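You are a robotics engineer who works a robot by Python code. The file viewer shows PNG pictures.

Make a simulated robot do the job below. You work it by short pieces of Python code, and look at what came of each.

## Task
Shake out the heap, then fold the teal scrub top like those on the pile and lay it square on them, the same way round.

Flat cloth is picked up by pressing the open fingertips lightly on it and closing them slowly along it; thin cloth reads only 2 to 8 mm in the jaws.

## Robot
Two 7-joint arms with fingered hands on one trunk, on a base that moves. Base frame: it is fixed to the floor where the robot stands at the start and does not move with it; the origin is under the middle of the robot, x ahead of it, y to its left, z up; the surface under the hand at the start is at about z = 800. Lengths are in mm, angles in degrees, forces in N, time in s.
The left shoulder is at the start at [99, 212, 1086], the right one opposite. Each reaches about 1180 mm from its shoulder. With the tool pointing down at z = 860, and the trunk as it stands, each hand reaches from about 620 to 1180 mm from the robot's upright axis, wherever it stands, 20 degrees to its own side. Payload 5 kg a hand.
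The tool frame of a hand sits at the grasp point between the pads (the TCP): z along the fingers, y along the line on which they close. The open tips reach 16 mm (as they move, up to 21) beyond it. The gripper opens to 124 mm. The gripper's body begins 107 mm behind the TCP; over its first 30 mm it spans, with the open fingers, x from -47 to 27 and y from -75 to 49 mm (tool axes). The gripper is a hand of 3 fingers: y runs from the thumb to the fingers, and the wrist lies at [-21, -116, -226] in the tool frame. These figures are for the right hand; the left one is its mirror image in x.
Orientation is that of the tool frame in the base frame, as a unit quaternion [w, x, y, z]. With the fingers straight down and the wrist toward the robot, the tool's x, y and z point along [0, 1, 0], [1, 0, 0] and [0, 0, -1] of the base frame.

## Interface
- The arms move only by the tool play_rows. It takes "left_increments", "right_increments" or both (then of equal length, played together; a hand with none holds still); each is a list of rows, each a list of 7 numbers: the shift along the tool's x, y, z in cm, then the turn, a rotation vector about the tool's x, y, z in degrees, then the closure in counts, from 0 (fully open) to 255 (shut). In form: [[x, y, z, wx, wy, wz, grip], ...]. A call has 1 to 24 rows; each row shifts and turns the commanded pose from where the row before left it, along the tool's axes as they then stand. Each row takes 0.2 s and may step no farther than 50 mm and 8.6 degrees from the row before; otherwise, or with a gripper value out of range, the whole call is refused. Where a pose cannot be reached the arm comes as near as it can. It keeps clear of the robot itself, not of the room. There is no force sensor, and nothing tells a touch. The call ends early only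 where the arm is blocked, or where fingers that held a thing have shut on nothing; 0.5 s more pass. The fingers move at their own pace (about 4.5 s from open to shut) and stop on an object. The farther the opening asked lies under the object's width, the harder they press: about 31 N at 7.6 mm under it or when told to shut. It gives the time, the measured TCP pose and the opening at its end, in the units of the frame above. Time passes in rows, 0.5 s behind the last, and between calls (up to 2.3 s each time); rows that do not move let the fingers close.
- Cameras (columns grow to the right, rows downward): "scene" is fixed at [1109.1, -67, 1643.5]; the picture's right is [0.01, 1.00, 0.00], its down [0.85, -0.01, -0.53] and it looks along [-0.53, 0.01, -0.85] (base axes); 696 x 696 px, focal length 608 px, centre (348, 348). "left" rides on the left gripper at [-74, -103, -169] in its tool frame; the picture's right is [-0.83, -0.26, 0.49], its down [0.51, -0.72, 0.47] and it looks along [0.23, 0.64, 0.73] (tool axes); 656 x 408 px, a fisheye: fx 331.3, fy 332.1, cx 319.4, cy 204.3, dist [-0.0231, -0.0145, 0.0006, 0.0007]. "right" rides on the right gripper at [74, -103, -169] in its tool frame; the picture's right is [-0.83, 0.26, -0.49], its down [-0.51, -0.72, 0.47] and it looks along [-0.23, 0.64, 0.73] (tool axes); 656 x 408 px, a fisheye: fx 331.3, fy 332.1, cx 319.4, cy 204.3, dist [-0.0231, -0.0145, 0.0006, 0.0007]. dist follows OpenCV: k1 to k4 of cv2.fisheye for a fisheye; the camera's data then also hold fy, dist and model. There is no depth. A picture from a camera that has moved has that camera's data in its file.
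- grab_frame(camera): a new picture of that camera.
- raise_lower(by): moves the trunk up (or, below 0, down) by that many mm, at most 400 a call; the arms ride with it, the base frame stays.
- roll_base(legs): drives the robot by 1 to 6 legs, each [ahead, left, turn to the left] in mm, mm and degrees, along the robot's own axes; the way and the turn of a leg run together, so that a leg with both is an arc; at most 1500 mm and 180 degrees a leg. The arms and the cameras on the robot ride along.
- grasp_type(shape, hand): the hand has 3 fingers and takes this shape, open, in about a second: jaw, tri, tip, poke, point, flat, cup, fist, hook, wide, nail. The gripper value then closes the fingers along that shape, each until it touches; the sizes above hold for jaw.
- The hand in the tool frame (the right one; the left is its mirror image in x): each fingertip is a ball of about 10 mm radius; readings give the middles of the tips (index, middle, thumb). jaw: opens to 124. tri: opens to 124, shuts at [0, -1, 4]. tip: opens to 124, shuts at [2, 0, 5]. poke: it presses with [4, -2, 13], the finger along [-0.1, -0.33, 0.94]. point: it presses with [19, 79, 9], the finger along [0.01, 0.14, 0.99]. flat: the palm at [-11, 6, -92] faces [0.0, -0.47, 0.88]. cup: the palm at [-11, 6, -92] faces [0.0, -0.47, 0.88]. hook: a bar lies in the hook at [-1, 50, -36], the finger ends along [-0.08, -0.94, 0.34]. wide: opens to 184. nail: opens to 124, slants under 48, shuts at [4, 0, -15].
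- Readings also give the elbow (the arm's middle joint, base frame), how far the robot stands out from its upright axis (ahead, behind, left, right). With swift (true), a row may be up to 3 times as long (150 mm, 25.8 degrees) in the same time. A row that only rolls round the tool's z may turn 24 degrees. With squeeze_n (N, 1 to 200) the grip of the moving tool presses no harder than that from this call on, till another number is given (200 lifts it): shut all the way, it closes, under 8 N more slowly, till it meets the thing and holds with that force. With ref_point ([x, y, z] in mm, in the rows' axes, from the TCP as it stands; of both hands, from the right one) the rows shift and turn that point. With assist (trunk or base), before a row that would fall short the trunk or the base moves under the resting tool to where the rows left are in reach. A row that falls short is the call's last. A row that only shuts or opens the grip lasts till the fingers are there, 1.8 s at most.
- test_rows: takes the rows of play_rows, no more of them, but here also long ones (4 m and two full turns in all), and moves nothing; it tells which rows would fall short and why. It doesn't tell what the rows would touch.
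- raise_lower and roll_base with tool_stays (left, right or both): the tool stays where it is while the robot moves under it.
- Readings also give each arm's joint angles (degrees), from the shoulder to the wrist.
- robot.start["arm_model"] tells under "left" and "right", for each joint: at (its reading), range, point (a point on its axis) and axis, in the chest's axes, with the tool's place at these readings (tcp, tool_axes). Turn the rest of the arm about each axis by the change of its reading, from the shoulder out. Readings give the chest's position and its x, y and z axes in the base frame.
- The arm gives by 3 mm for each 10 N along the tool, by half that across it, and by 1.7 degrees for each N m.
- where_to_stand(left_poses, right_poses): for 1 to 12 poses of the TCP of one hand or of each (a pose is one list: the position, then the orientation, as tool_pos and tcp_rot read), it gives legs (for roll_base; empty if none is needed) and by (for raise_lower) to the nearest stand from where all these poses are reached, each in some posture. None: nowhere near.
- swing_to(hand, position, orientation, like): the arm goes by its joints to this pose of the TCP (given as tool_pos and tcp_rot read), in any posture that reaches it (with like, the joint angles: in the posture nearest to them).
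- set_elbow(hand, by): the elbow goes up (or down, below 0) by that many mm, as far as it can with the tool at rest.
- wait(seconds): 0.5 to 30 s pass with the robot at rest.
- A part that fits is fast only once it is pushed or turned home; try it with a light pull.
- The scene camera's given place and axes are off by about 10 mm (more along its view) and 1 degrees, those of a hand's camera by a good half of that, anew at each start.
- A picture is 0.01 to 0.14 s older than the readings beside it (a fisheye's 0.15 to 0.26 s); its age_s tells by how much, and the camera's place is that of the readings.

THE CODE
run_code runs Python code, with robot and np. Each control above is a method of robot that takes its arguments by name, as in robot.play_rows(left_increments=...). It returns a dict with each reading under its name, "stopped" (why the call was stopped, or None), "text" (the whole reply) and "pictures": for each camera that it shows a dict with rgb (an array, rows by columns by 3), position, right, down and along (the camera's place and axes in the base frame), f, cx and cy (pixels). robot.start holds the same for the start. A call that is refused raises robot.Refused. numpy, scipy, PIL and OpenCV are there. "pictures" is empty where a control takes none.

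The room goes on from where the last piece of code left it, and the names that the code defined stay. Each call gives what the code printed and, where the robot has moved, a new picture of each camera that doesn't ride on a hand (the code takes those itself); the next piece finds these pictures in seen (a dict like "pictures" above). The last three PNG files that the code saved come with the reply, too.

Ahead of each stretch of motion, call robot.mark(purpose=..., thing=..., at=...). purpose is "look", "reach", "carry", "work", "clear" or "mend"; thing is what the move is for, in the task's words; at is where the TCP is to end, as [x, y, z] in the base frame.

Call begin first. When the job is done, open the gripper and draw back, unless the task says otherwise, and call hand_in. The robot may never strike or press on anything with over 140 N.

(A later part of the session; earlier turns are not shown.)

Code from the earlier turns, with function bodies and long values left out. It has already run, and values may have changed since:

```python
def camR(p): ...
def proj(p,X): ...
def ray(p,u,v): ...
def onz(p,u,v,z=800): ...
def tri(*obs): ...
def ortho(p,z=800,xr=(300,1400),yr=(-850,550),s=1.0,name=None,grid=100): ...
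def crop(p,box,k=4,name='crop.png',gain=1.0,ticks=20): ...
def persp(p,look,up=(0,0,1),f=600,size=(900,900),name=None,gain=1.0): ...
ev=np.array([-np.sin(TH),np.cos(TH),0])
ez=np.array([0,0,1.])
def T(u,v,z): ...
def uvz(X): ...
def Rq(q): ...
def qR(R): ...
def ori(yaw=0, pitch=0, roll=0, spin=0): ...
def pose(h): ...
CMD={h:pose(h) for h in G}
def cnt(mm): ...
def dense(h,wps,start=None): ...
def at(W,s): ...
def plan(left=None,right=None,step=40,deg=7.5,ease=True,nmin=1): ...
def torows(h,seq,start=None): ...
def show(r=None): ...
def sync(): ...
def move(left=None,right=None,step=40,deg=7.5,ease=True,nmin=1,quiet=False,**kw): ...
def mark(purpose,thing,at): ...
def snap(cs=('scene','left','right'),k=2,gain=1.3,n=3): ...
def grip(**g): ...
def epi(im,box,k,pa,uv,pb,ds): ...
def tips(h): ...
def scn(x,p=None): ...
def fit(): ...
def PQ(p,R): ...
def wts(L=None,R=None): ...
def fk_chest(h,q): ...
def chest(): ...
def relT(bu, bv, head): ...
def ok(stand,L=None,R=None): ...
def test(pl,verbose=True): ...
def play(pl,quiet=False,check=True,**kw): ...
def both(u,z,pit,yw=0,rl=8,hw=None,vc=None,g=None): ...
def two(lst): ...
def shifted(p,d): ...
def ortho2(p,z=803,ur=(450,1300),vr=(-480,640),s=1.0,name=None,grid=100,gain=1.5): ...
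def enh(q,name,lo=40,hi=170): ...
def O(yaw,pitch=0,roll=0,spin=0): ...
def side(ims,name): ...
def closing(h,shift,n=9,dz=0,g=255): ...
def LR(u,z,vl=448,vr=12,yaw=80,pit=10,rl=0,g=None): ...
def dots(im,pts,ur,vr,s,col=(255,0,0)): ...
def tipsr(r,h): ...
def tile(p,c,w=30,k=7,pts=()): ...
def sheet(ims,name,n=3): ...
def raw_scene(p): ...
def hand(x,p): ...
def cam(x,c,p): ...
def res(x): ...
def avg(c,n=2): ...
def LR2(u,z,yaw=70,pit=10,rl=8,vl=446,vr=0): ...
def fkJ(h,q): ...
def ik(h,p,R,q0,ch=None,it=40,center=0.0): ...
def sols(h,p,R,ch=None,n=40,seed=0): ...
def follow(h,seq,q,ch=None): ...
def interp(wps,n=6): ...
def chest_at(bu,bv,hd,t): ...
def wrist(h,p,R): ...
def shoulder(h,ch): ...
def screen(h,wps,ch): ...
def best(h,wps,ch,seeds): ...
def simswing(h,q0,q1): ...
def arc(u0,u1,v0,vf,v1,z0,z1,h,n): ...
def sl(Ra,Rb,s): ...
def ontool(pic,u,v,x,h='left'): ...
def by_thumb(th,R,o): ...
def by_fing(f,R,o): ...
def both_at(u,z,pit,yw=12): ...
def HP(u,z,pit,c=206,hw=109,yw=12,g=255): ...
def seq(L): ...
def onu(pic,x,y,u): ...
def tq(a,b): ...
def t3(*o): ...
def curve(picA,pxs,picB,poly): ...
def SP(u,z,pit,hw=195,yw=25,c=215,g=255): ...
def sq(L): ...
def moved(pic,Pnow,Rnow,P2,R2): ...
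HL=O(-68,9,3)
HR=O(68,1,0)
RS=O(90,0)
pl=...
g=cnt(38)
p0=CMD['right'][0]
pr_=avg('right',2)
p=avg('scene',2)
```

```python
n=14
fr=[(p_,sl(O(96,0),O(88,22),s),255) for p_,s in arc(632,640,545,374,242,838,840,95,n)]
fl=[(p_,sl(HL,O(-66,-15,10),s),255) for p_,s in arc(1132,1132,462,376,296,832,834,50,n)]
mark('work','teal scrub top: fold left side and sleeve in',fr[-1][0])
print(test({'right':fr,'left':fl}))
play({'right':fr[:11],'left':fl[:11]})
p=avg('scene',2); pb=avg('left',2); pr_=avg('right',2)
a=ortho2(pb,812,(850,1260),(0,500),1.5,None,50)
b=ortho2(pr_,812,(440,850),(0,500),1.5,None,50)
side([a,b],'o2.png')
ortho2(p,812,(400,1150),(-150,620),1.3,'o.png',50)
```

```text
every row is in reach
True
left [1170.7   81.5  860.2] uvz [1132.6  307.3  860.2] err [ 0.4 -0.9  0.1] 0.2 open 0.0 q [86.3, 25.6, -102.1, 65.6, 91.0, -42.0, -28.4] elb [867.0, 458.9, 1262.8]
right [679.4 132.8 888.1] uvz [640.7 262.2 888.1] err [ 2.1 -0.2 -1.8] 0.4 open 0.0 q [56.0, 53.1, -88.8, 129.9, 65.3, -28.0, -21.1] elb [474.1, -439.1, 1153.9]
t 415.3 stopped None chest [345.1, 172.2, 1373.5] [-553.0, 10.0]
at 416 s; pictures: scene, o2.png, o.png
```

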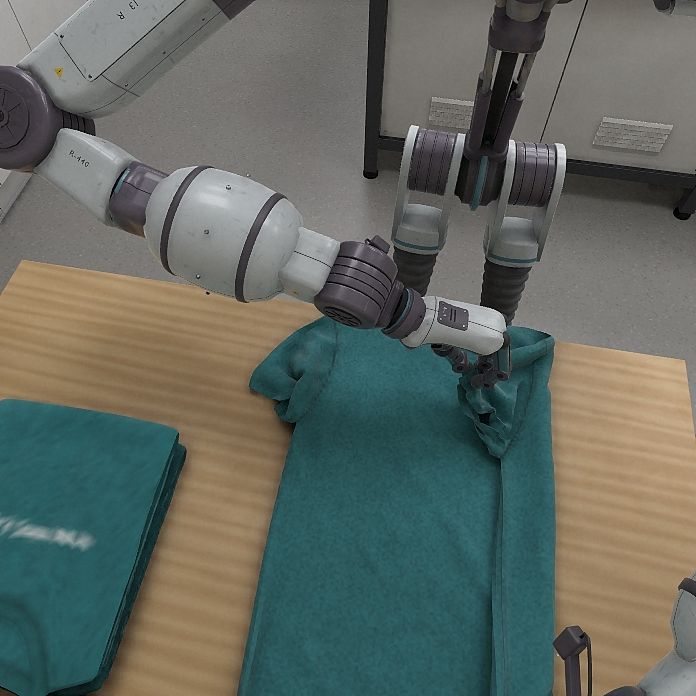

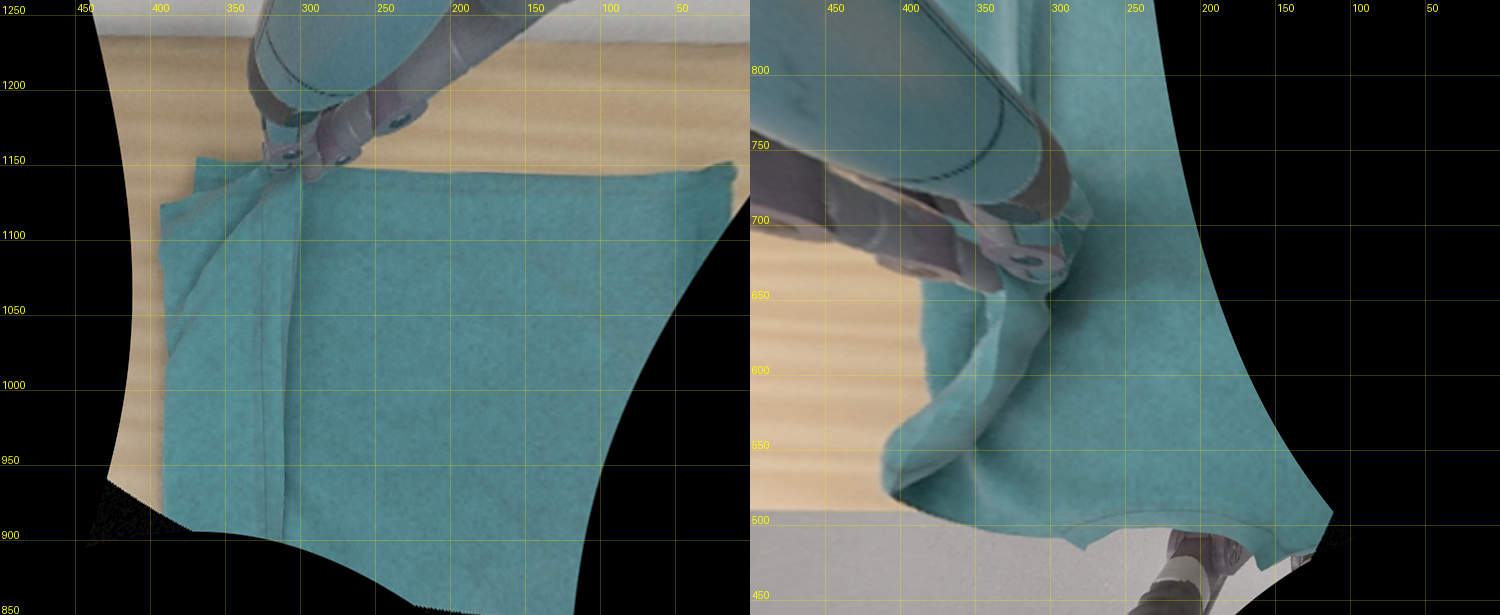

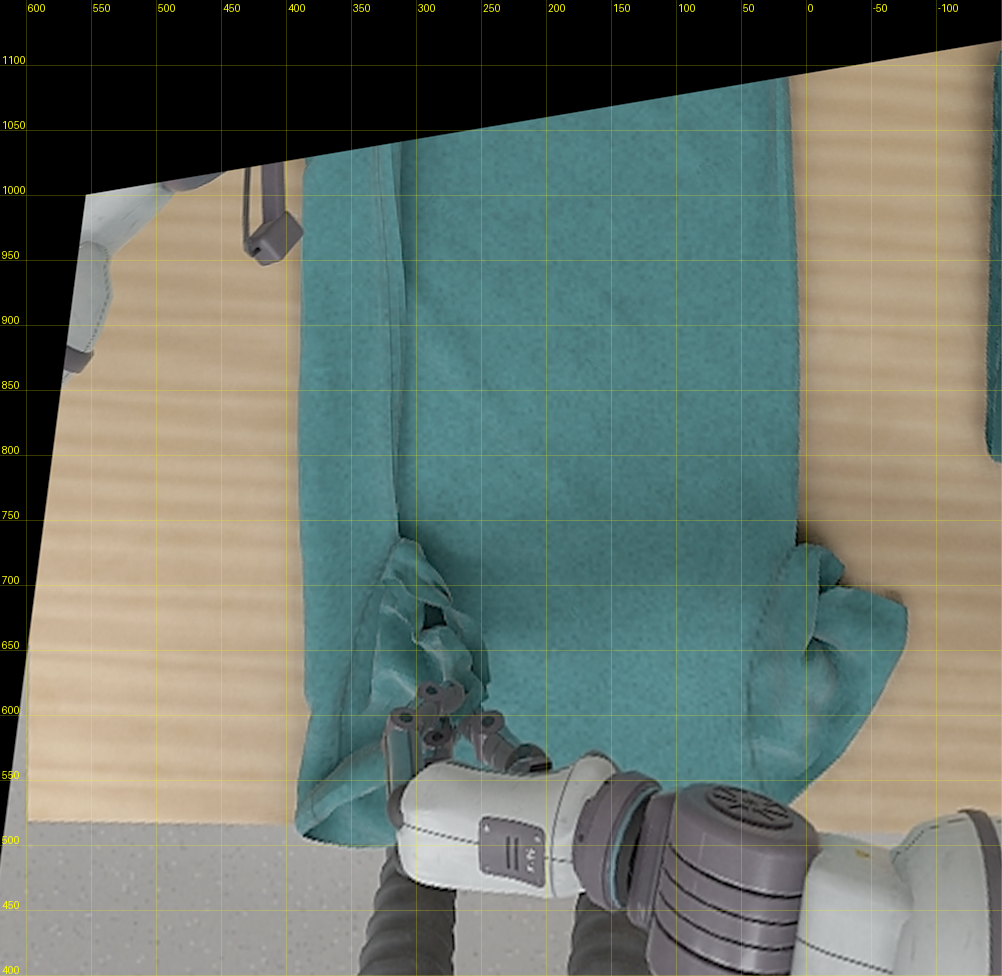

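```python
move(right=[(T(641,232,872),O(88,21),255),(T(642,212,842),O(88,22),255)],left=[(T(1131,284,850),O(-66,-13,10),255),(T(1130,270,832),O(-66,-15,10),255)],step=18)
p=avg('scene',2); pb=avg('left',2); pr_=avg('right',2)
a=ortho2(pb,812,(850,1260),(0,500),1.5,None,50)
b=ortho2(pr_,812,(440,850),(0,500),1.5,None,50)
side([a,b],'o2.png')
ortho2(p,812,(400,1150),(-150,620),1.3,'o.png',50)
```

```text
left [1160.7   44.8  830.7] uvz [1129.9  269.4  830.7] err [-0.2 -0.6 -1.3] 0.5 open 0.0 q [86.1, 19.5, -105.9, 61.9, 86.7, -42.2, -22.3] elb [872.1, 409.0, 1255.9]
right [672.5  83.7 839.8] uvz [643.4 212.7 839.8] err [ 1.5  0.4 -2.2] 0.3 open 0.0 q [56.7, 58.3, -95.7, 124.3, 88.2, -16.8, -48.3] elb [443.9, -460.9, 1177.0]
t 417.2 stopped None chest [344.7, 172.6, 1373.5] [-553.0, 10.0]
at 417 s; pictures: scene, o2.png, o.png
```

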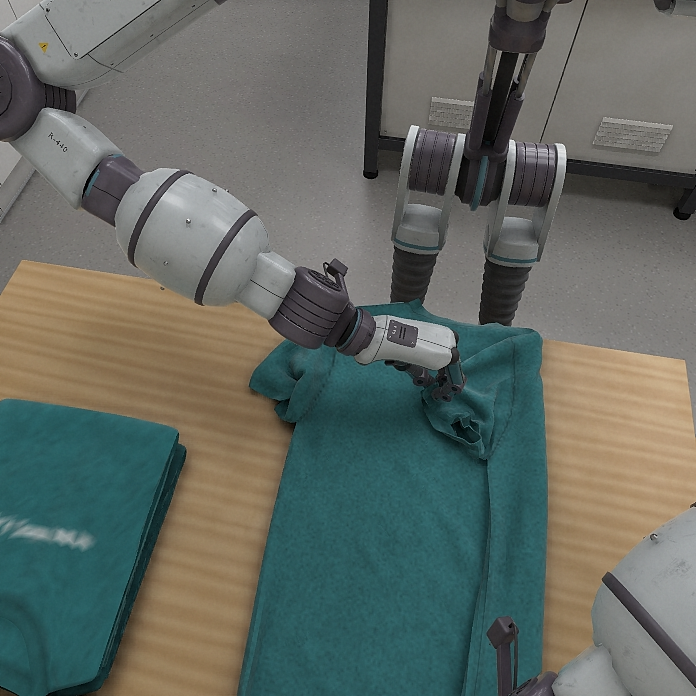

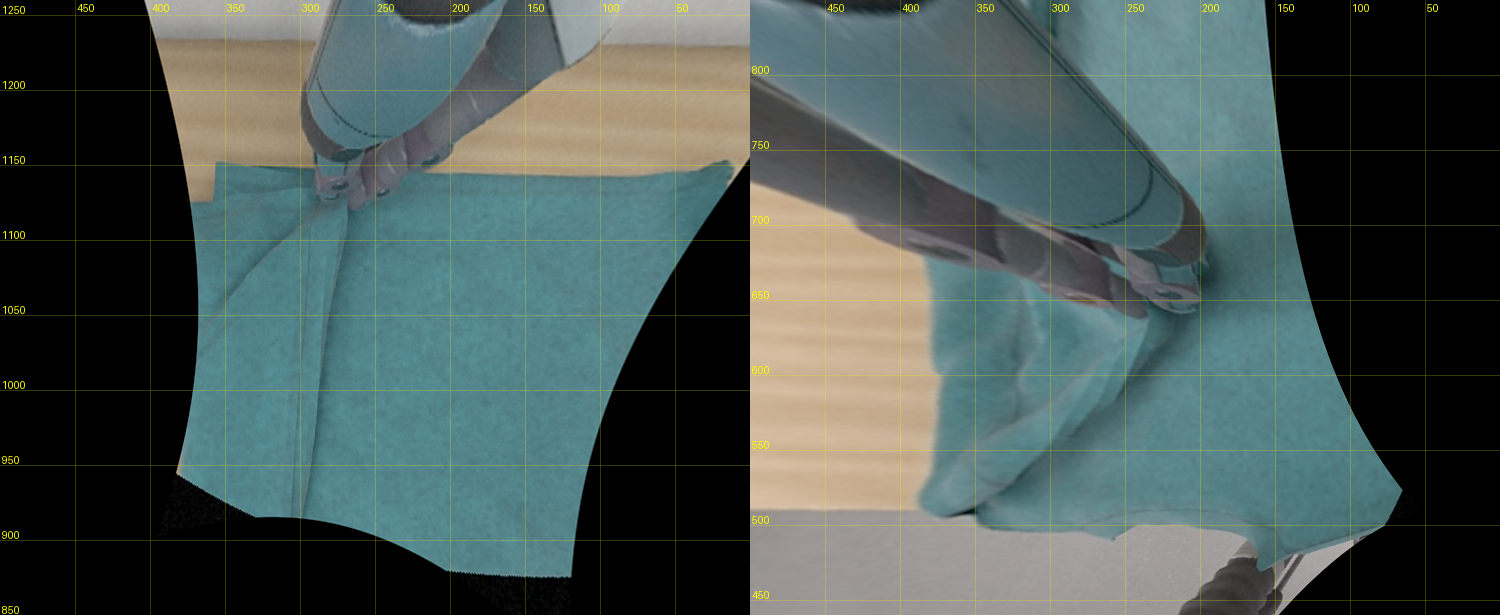

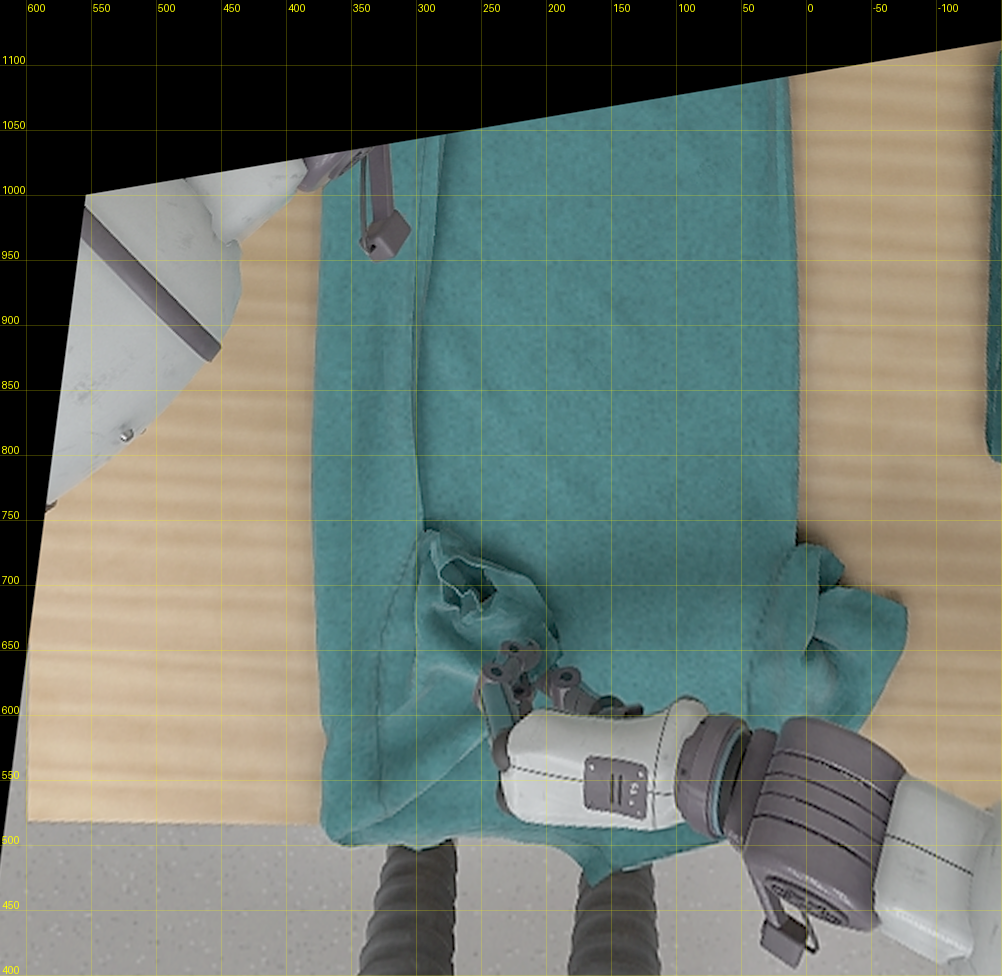

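```python
mark('clear','teal scrub top: let go of the left flap',T(655,160,930))
RL=CMD['left'][1]; RR=CMD['right'][1]; g=cnt(34)
play({'right':[(T(642,208,838),RR,255),(T(642,208,838),RR,g)],'left':[(T(1130,269,830),RL,255),(T(1130,269,830),RL,g)]},quiet=True)
move(right=[(T(642,190,865),RR,g),(T(660,150,930),O(86,14),g)],left=[(T(1130,258,858),RL,g),(T(1105,265,935),O(-66,-5,5),g)],step=30,quiet=True)
pb=avg('left',2); ortho2(pb,808,(900,1260),(-40,420),2,'o2.png',50)
HR=O(68,1,0); LS=O(-90,0); g=cnt(46); g2=cnt(38)
mark('reach','teal scrub top: right hem corner and right sleeve',T(1122,24,862))
pl=plan(right=[(T(790,40,955),O(82,10,-2),g),(T(1070,22,930),O(70,4,0),g),(T(1122,24,862),HR,g)],
        left=[(T(980,300,950),O(-72,0,3),g2),(T(720,140,935),O(-85,0,0),g2),(T(655,-62,862),LS,g2)],step=45)
play(pl)
pb=avg('left',2); pr_=avg('right',2)
a=ortho2(pr_,808,(980,1240),(-100,160),3,None,50)
b=ortho2(pb,808,(500,760),(-140,120),3,None,50)
side([a,b],'o.png')
print([uvz(t) for t in tips('right')],[uvz(t) for t in tips('left')])
```

```text
left [ 630.1 -187.7  861.8] uvz [654.6 -61.7 861.8] err [-0.4  0.3 -0.2] 0.2 open 37.8 q [75.2, 8.7, -104.2, 108.3, 48.9, -46.5, 20.9] elb [838.7, 324.9, 1167.1]
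right [1106.8 -195.2  862. ] uvz [1123.6   23.5  862. ] err [ 1.5 -0.8 -0. ] 0.3 open 44.8 q [75.8, 36.2, -83.3, 59.7, 111.1, -50.1, -60.9] elb [637.0, -364.1, 1211.9]
t 424.1 stopped None chest [344.8, 172.6, 1373.5] [-553.0, 10.0]
[array([1127.7,   57.3,  857.8]), array([1150.4,   48.9,  858.3]), array([1110.2,   -8. ,  857.1])] [array([645.7, -90.6, 856.1]), array([669.8, -90.5, 857.1]), array([654.6, -32.8, 858.4])]
at 424 s; pictures: scene, o2.png, o.png
```

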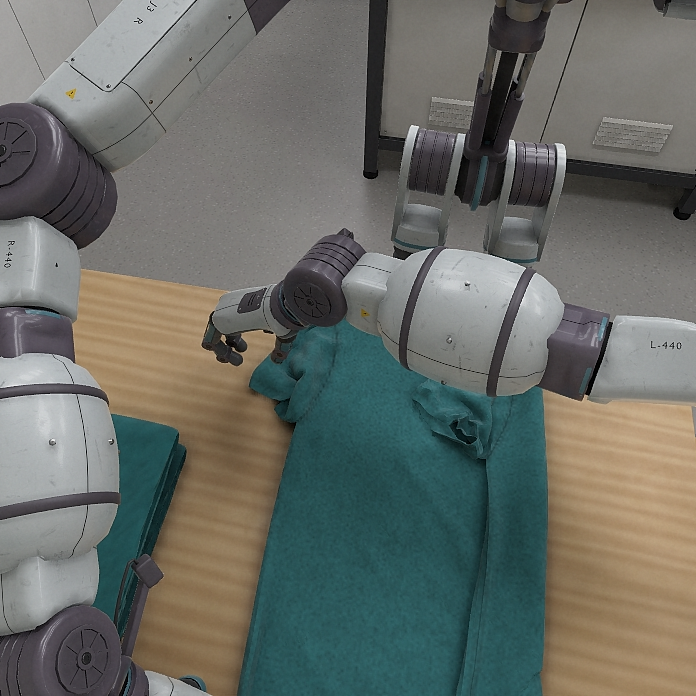

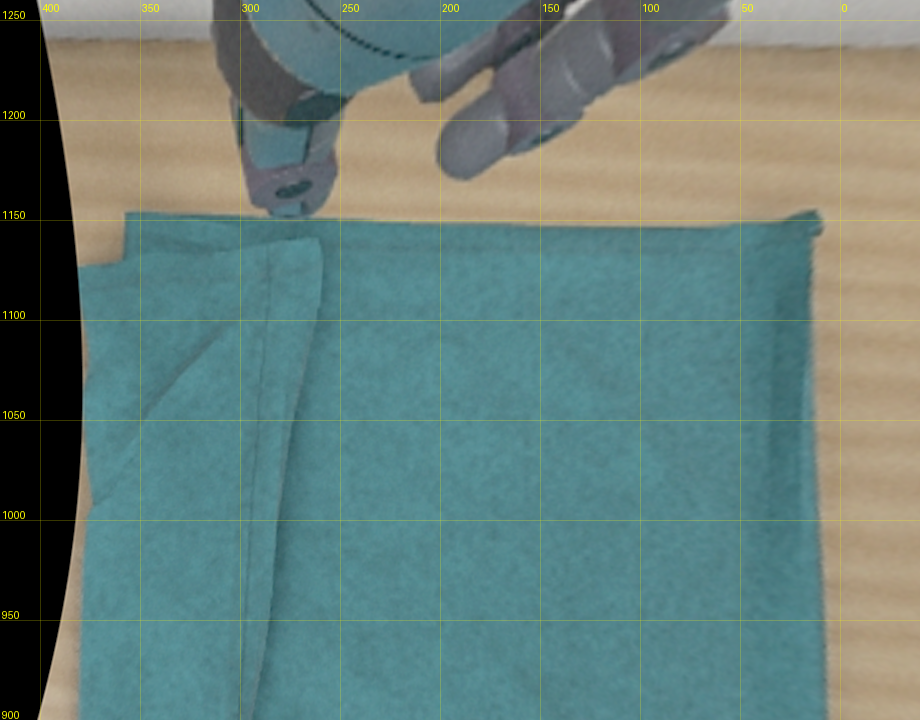

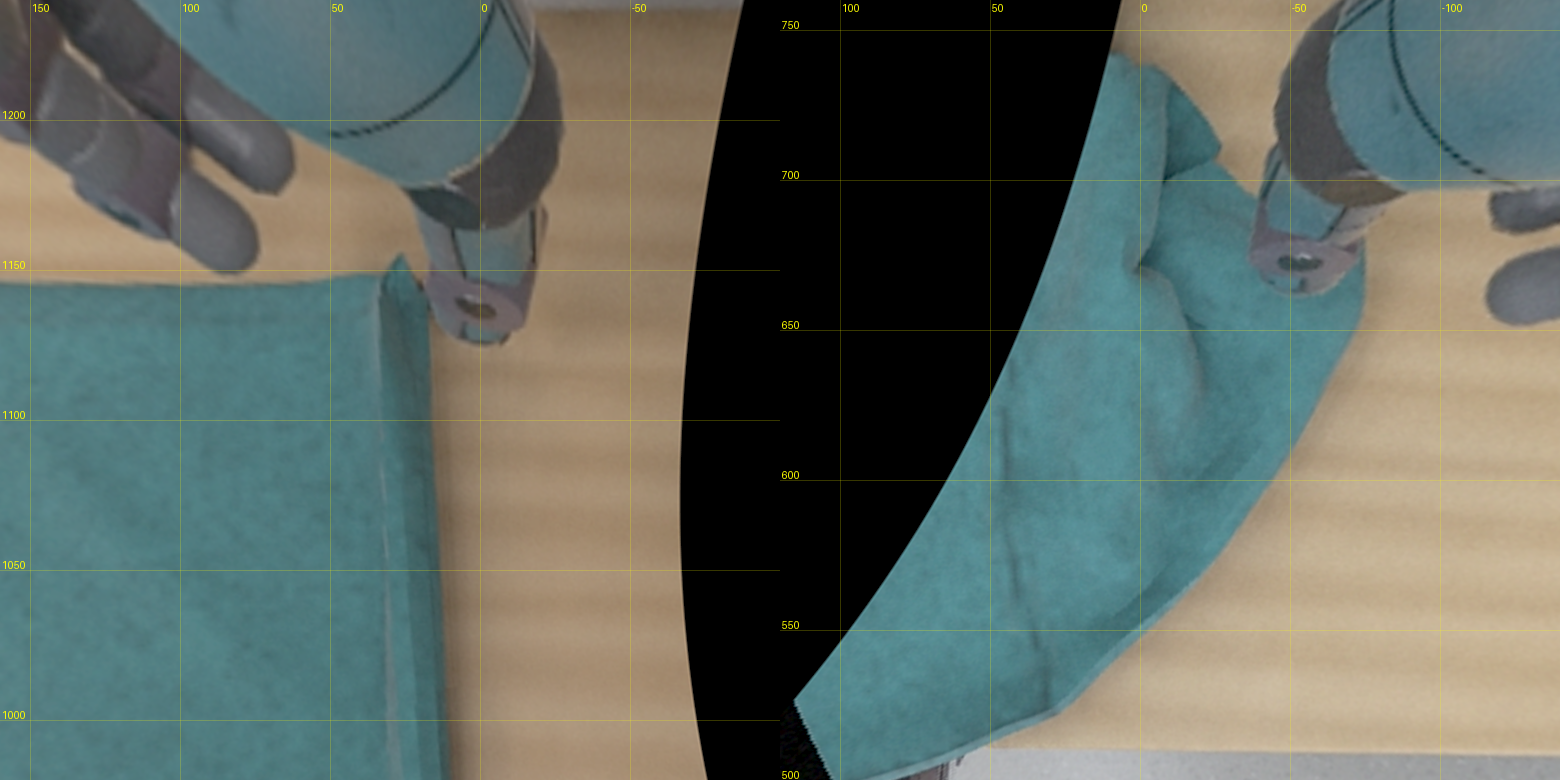

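```python
move(right=[(T(1119,28,838),HR,g),(T(1118,29,816),HR,g)],left=[(T(655,-62,838),LS,g2),(T(655,-62,815),LS,g2)],step=20)
print([uvz(t) for t in tips('right')],[uvz(t) for t in tips('left')])
play({'right':closing('right',ev*7,9,0),'left':closing('left',ev*3,9,0)},quiet=True)
mark('work','teal scrub top: draw the right sleeve out flat',T(630,-86,836))
move(right=[(T(1120,35,826),HR,255),(T(1122,32,834),HR,255)],left=[(T(650,-65,832),LS,255),(T(628,-86,838),O(-96,0),255)],step=14)
p=avg('scene',2); pb=avg('left',2); pr_=avg('right',2)
a=crop(pb,(240,120,656,408),2,None,1.4,0); b=crop(pr_,(0,120,416,408),2,None,1.4,0); side([a,b],'l.png')
crop(p,(170,280,400,480),4,'c.png',1.5,20)
```

```text
left [ 630.2 -187.7  815.4] uvz [654.7 -61.7 815.4] err [-0.3  0.3  0.4] 0.2 open 38.0 q [71.6, 8.4, -106.0, 104.2, 46.6, -43.4, 19.0] elb [825.1, 326.0, 1142.1]
right [1104.2 -189.7  819.8] uvz [1120.    28.4  819.8] err [ 1.9 -1.   3.8] 0.3 open 45.2 q [73.1, 33.9, -83.4, 55.8, 112.0, -48.4, -64.2] elb [641.0, -348.1, 1192.1]
t 426.1 stopped None chest [343.2, 172.8, 1373.9] [-553.0, 10.0]
[array([1123.6,   61.3,  815.2]), array([1146. ,   52.4,  815.9]), array([1106.9,   -3.6,  815.1])] [array([645.8, -90.6, 809.7]), array([669.9, -90.5, 810.8]), array([654.7, -32.8, 811.9])]
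left [ 600.2 -206.4  837.2] uvz [628.9 -85.9 837.2] err [ 0.9 -0.1 -0.8] 0.2 open 0.0 q [74.5, 4.8, -106.8, 104.6, 51.5, -43.3, 15.3] elb [829.9, 294.1, 1159.2]
right [1108.  -187.3  833.6] uvz [1123.3   31.5  833.6] err [ 1.2 -0.8 -0.4] 0.3 open 0.0 q [74.0, 34.4, -83.0, 57.2, 111.2, -48.9, -62.7] elb [642.1, -351.0, 1197.1]
t 432.6 stopped None chest [345.0, 172.3, 1373.4] [-553.0, 10.0]
at 433 s; pictures: scene, l.png, c.png
```

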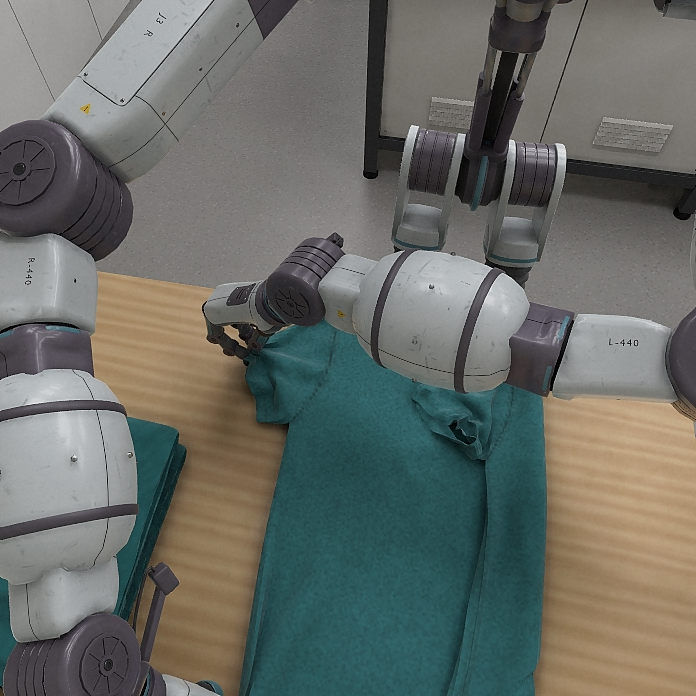

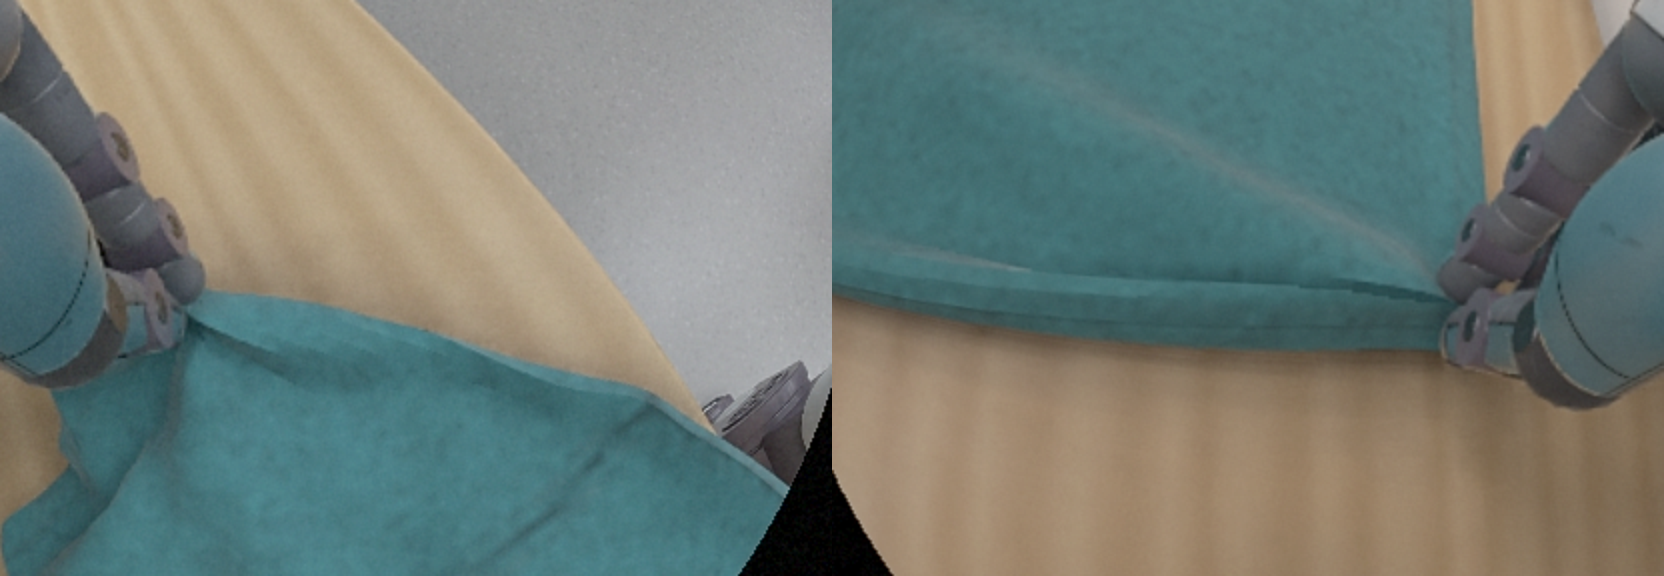

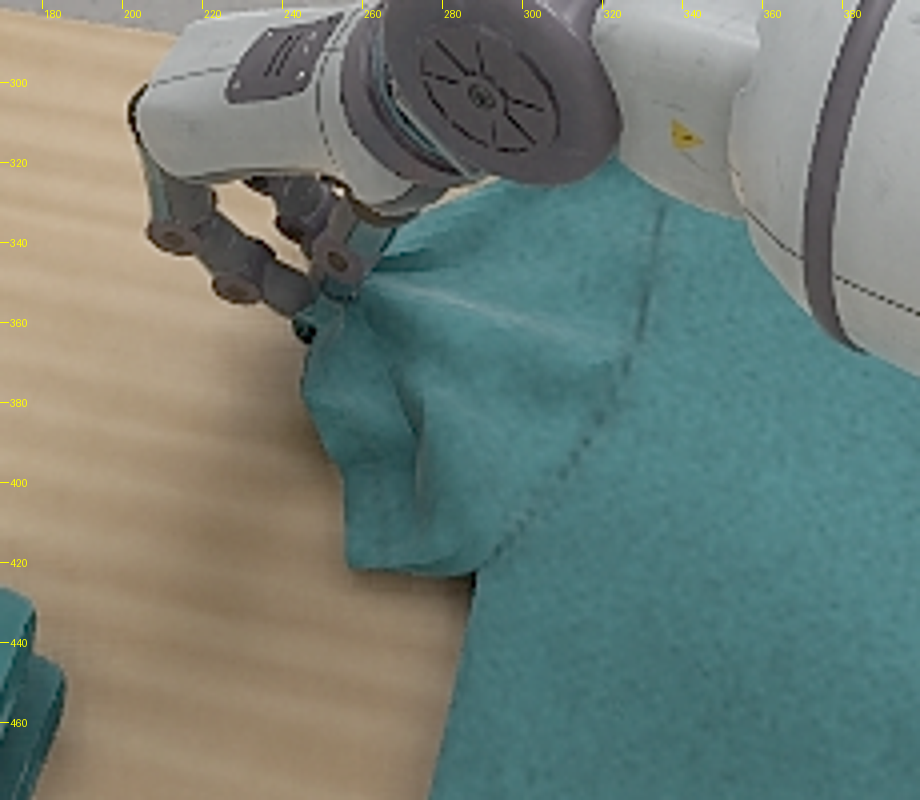

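```python
n=14
fl=[(p_,sl(O(-96,0),O(-88,22),s),255) for p_,s in arc(628,645,-86,100,272,838,852,100,n)]
fr=[(p_,sl(HR,O(66,-15,-8),s),255) for p_,s in arc(1122,1124,32,102,178,834,834,45,n)]
mark('work','teal scrub top: fold right side and sleeve in',fl[-1][0])
print(test({'right':fr,'left':fl}))
play({'right':fr[:11],'left':fl[:11]})
p=avg('scene',2); pb=avg('left',2); pr_=avg('right',2)
a=ortho2(pr_,812,(850,1260),(0,500),1.5,None,50)
b=ortho2(pb,812,(440,850),(0,500),1.5,None,50)
side([a,b],'o2.png')
ortho2(p,812,(400,1150),(-150,620),1.3,'o.png',50)
```

```text
every row is in reach
True
left [678.3 117.4 901.7] uvz [642.6 246.9 901.7] err [ 0.8  0.8 -0.7] 0.2 open 0.0 q [85.7, 54.8, -121.6, 131.6, 60.1, -10.7, -8.2] elb [765.1, 683.1, 1282.9]
right [1136.6  -55.9  856.8] uvz [1125.8  165.9  856.8] err [ 2. -1. -1.] 0.3 open 0.0 q [84.5, 23.8, -99.1, 63.8, 90.5, -45.5, -29.8] elb [714.9, -285.0, 1251.0]
t 436.1 stopped None chest [344.6, 172.3, 1373.9] [-553.0, 10.0]
at 436 s; pictures: scene, o2.png, o.png
```

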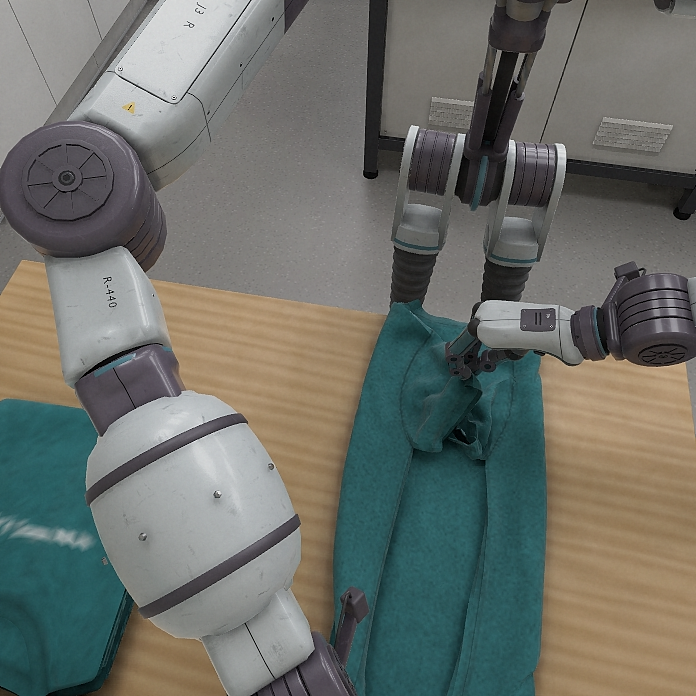

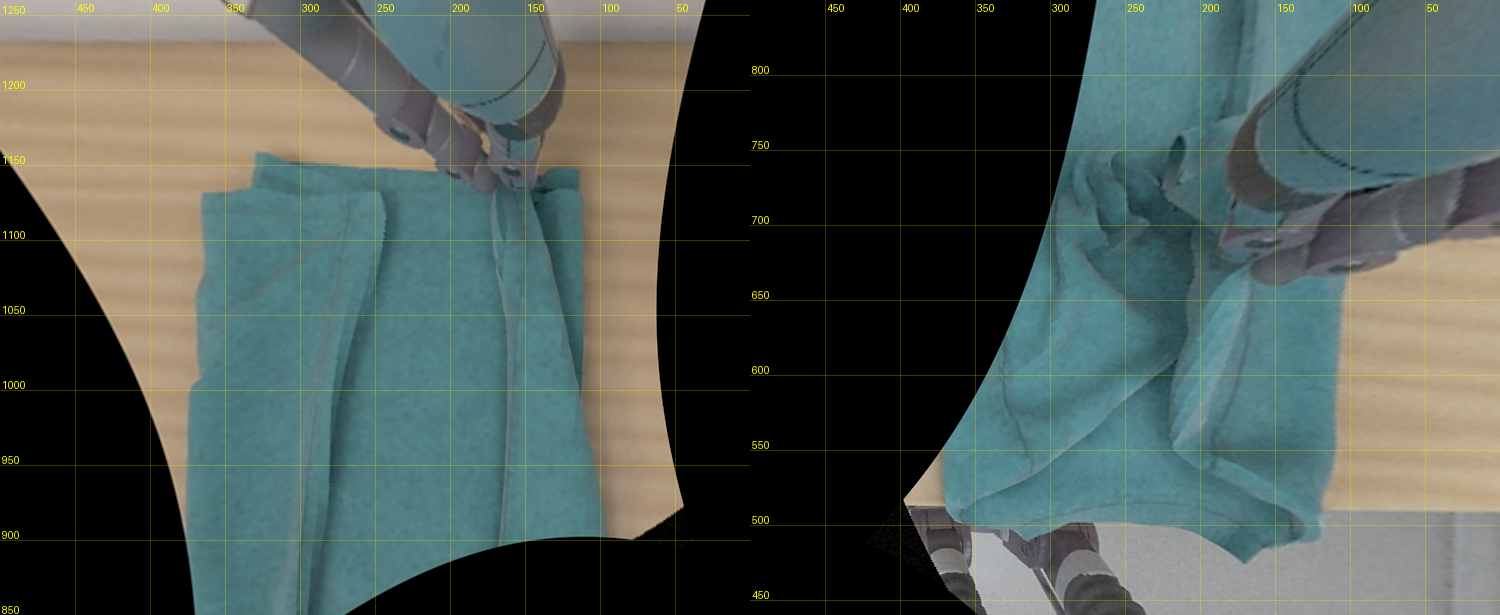

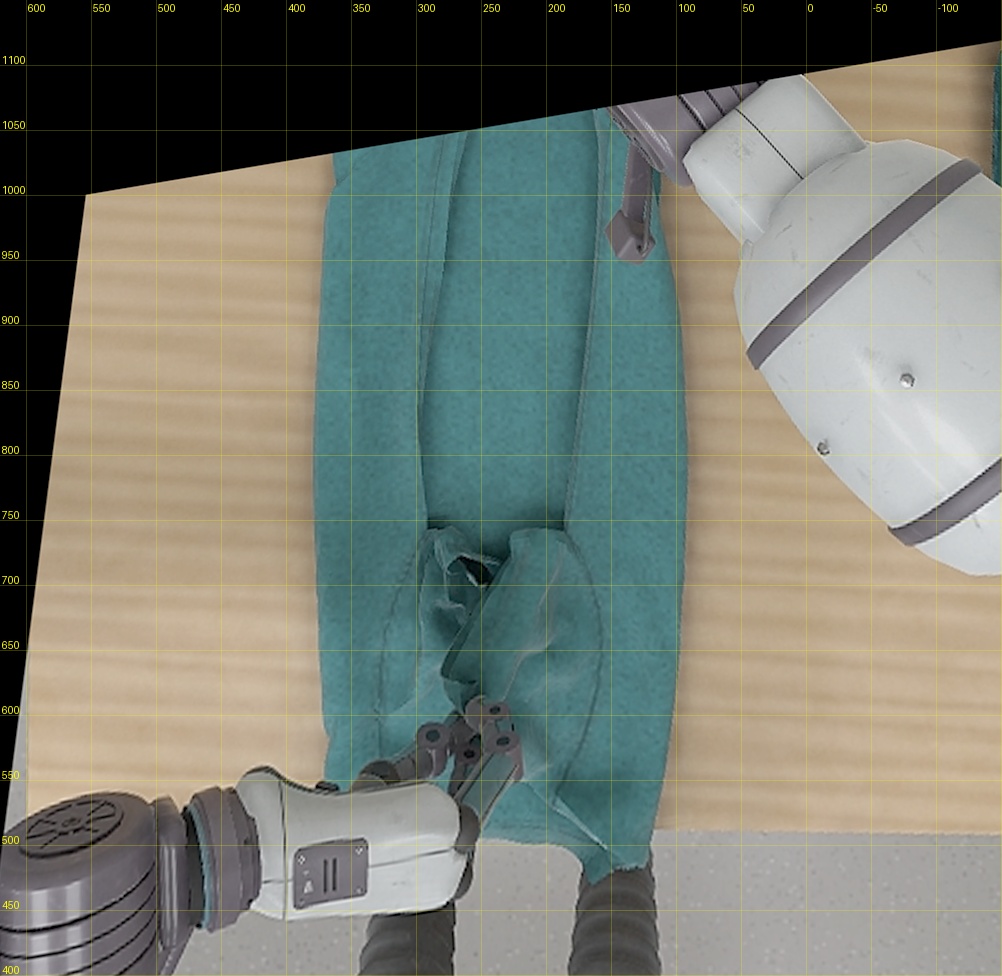

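```python
move(left=[(T(628,262,880),O(-88,20),255),(T(612,270,850),O(-88,20),255)],right=[(T(1127,174,845),O(66,-14,-8),255),(T(1130,180,831),O(66,-15,-8),255)],step=16)
p=avg('scene',2); pb=avg('left',2); pr_=avg('right',2)
a=ortho2(pr_,812,(850,1260),(0,500),1.5,None,50)
b=ortho2(pb,812,(440,850),(0,500),1.5,None,50)
side([a,b],'o2.png')
ortho2(p,812,(400,1150),(-150,620),1.3,'o.png',50)
```

```text
left [653.7 146.3 849.7] uvz [612.8 270.5 849.7] err [ 0.9  0.3 -0.3] 0.2 open 0.0 q [76.9, 58.1, -121.3, 129.2, 54.6, -6.0, -10.9] elb [732.0, 706.0, 1248.1]
right [1144.8  -43.4  830.8] uvz [1131.4  179.8  830.8] err [ 1.4 -0.5 -0.2] 0.5 open 0.0 q [83.5, 19.8, -100.4, 59.4, 87.5, -45.8, -27.9] elb [728.9, -255.1, 1240.0]
t 437.9 stopped None chest [344.0, 173.0, 1374.1] [-553.0, 10.0]
at 438 s; pictures: scene, o2.png, o.png
```

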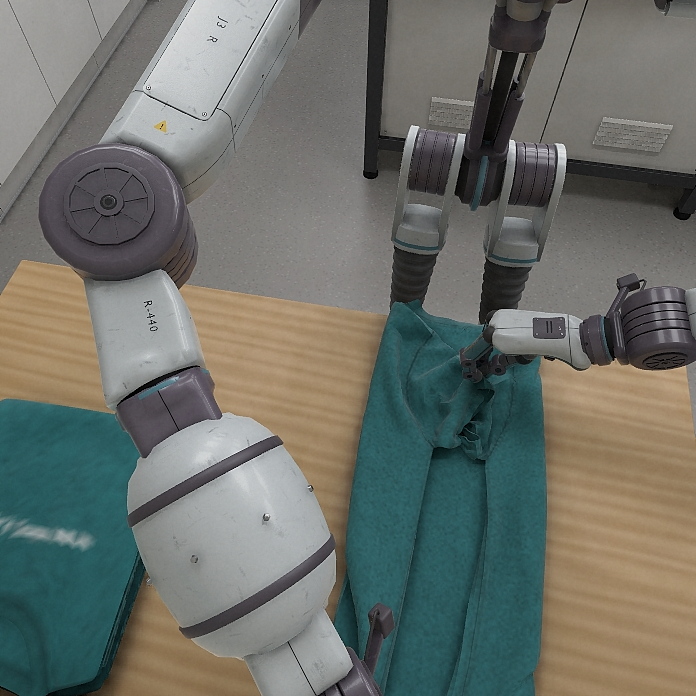

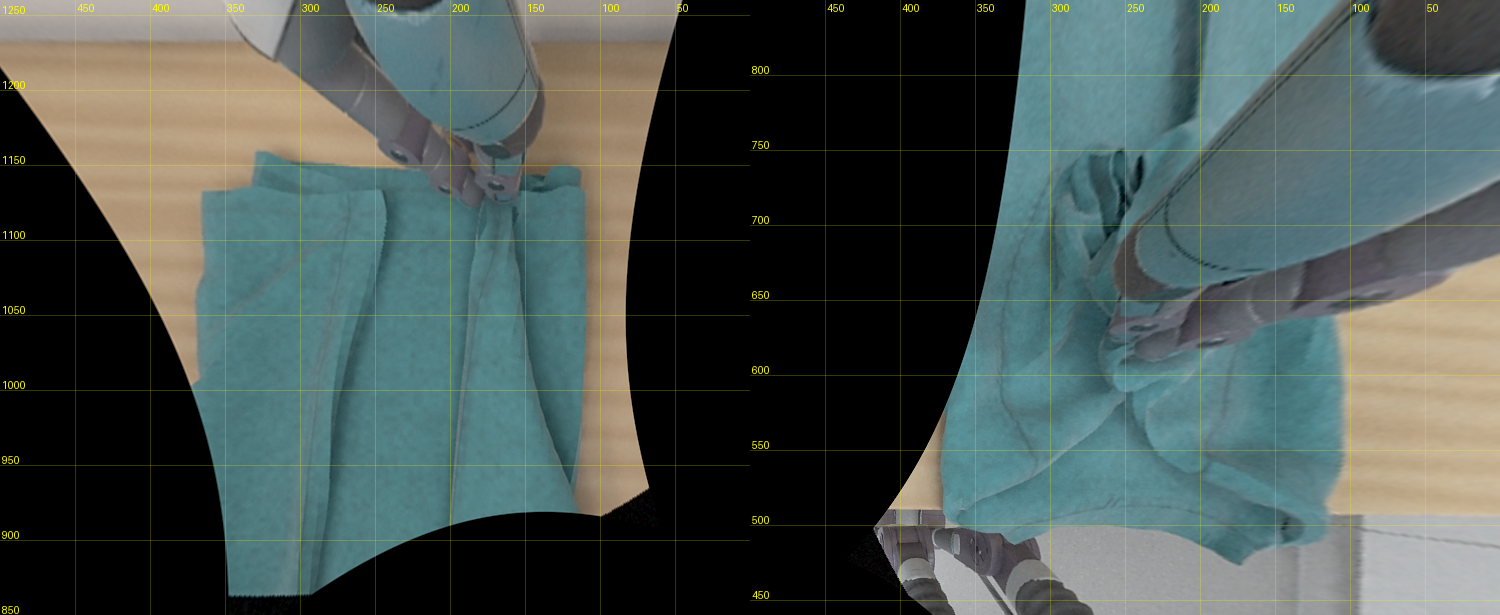

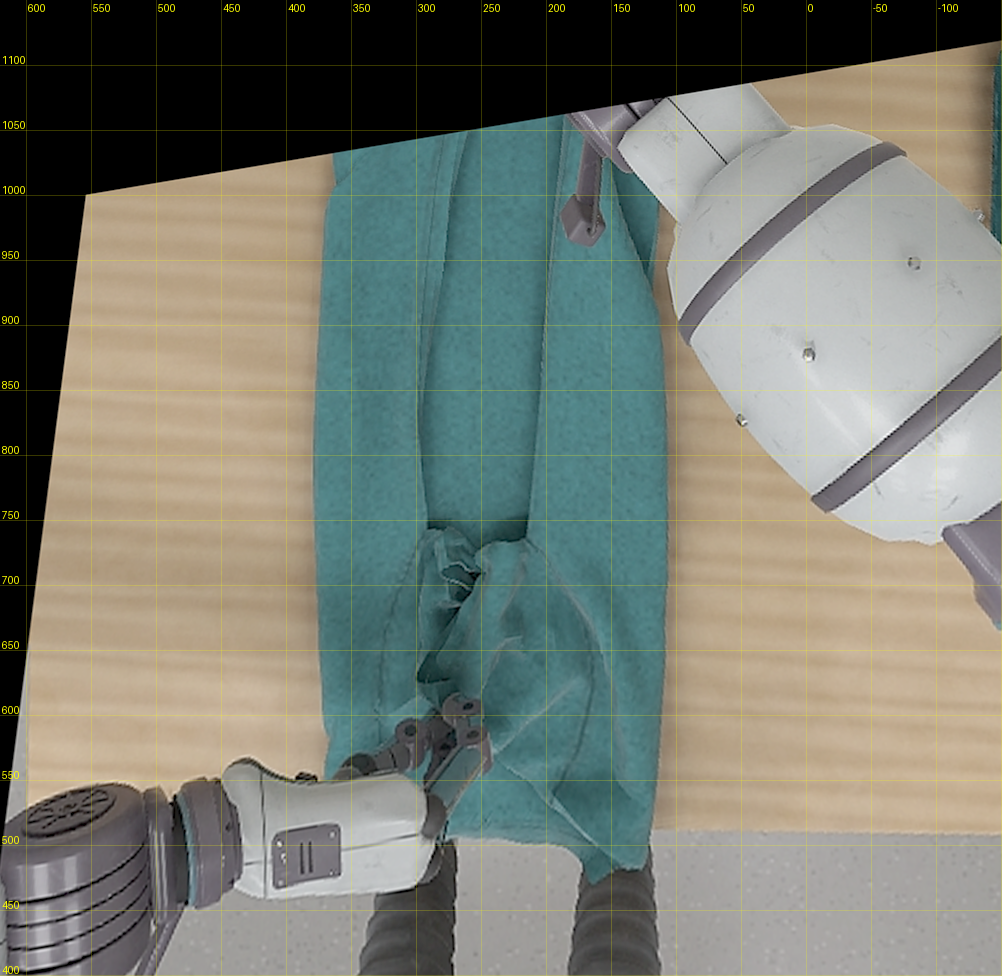

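```python
mark('clear','teal scrub top: let go of the right flap',T(640,335,940))
RL=CMD['left'][1]; RR=CMD['right'][1]; g=cnt(34)
play({'left':[(T(612,272,846),RL,255),(T(612,272,846),RL,g)],'right':[(T(1130,180,829),RR,255),(T(1130,180,829),RR,g)]},quiet=True)
move(left=[(T(612,288,872),RL,g),(T(660,340,945),O(-82,14),g)],right=[(T(1129,190,858),RR,g),(T(1100,165,925),O(55,-4,-4),g)],step=30,quiet=True)
pa=avg('left',2); crop(pa,(300,100,656,408),2.6,'l.png',1.4,0)
HL=O(-12,0); HR=O(12,0); g=cnt(50)
mark('reach','teal scrub top: both hem corners',T(1132,326,862))
pl=plan(left=[(T(880,365,950),O(-52,8),g),(T(1085,335,915),O(-20,2),g),(T(1132,326,862),HL,g)],
        right=[(T(1095,145,930),O(38,0,-2),g),(T(1110,142,910),O(20,0),g),(T(1128,142,862),HR,g)],step=45)
play(pl)
p=avg('scene',2); pb=avg('left',2); pr_=avg('right',2)
a=ortho2(pb,808,(980,1250),(60,430),2.2,None,50)
b=ortho2(pr_,808,(980,1250),(60,430),2.2,None,50)
side([a,b],'o2.png')
ortho2(p,815,(420,900),(50,430),2.2,'o.png',50)
print([uvz(t) for t in tips('left')],[uvz(t) for t in tips('right')])
```

```text
left [1174.6   98.   860.9] uvz [1133.2  324.3  860.9] err [ 0.8 -1.9 -1.1] 0.4 open 48.3 q [82.3, 31.8, -98.8, 78.5, 46.7, -43.9, 56.5] elb [848.8, 511.1, 1243.0]
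right [1135.8  -80.1  861.3] uvz [1129.7  142.   861.3] err [ 1.7 -0.3 -0.7] 0.2 open 49.8 q [81.2, 31.3, -97.0, 78.7, 46.0, -45.0, 55.3] elb [673.2, -335.0, 1234.9]
t 445.2 stopped None chest [344.0, 172.6, 1374.0] [-553.0, 10.0]
[array([1165.2,  308.5,  856.1]), array([1170.6,  331.5,  856.2]), array([1098.1,  332. ,  856.9])] [array([1162.6,  156.8,  856.5]), array([1167. ,  134.3,  857. ]), array([1094.1,  134.8,  858.4])]
at 445 s; pictures: scene, l.png, o2.png, o.png
```

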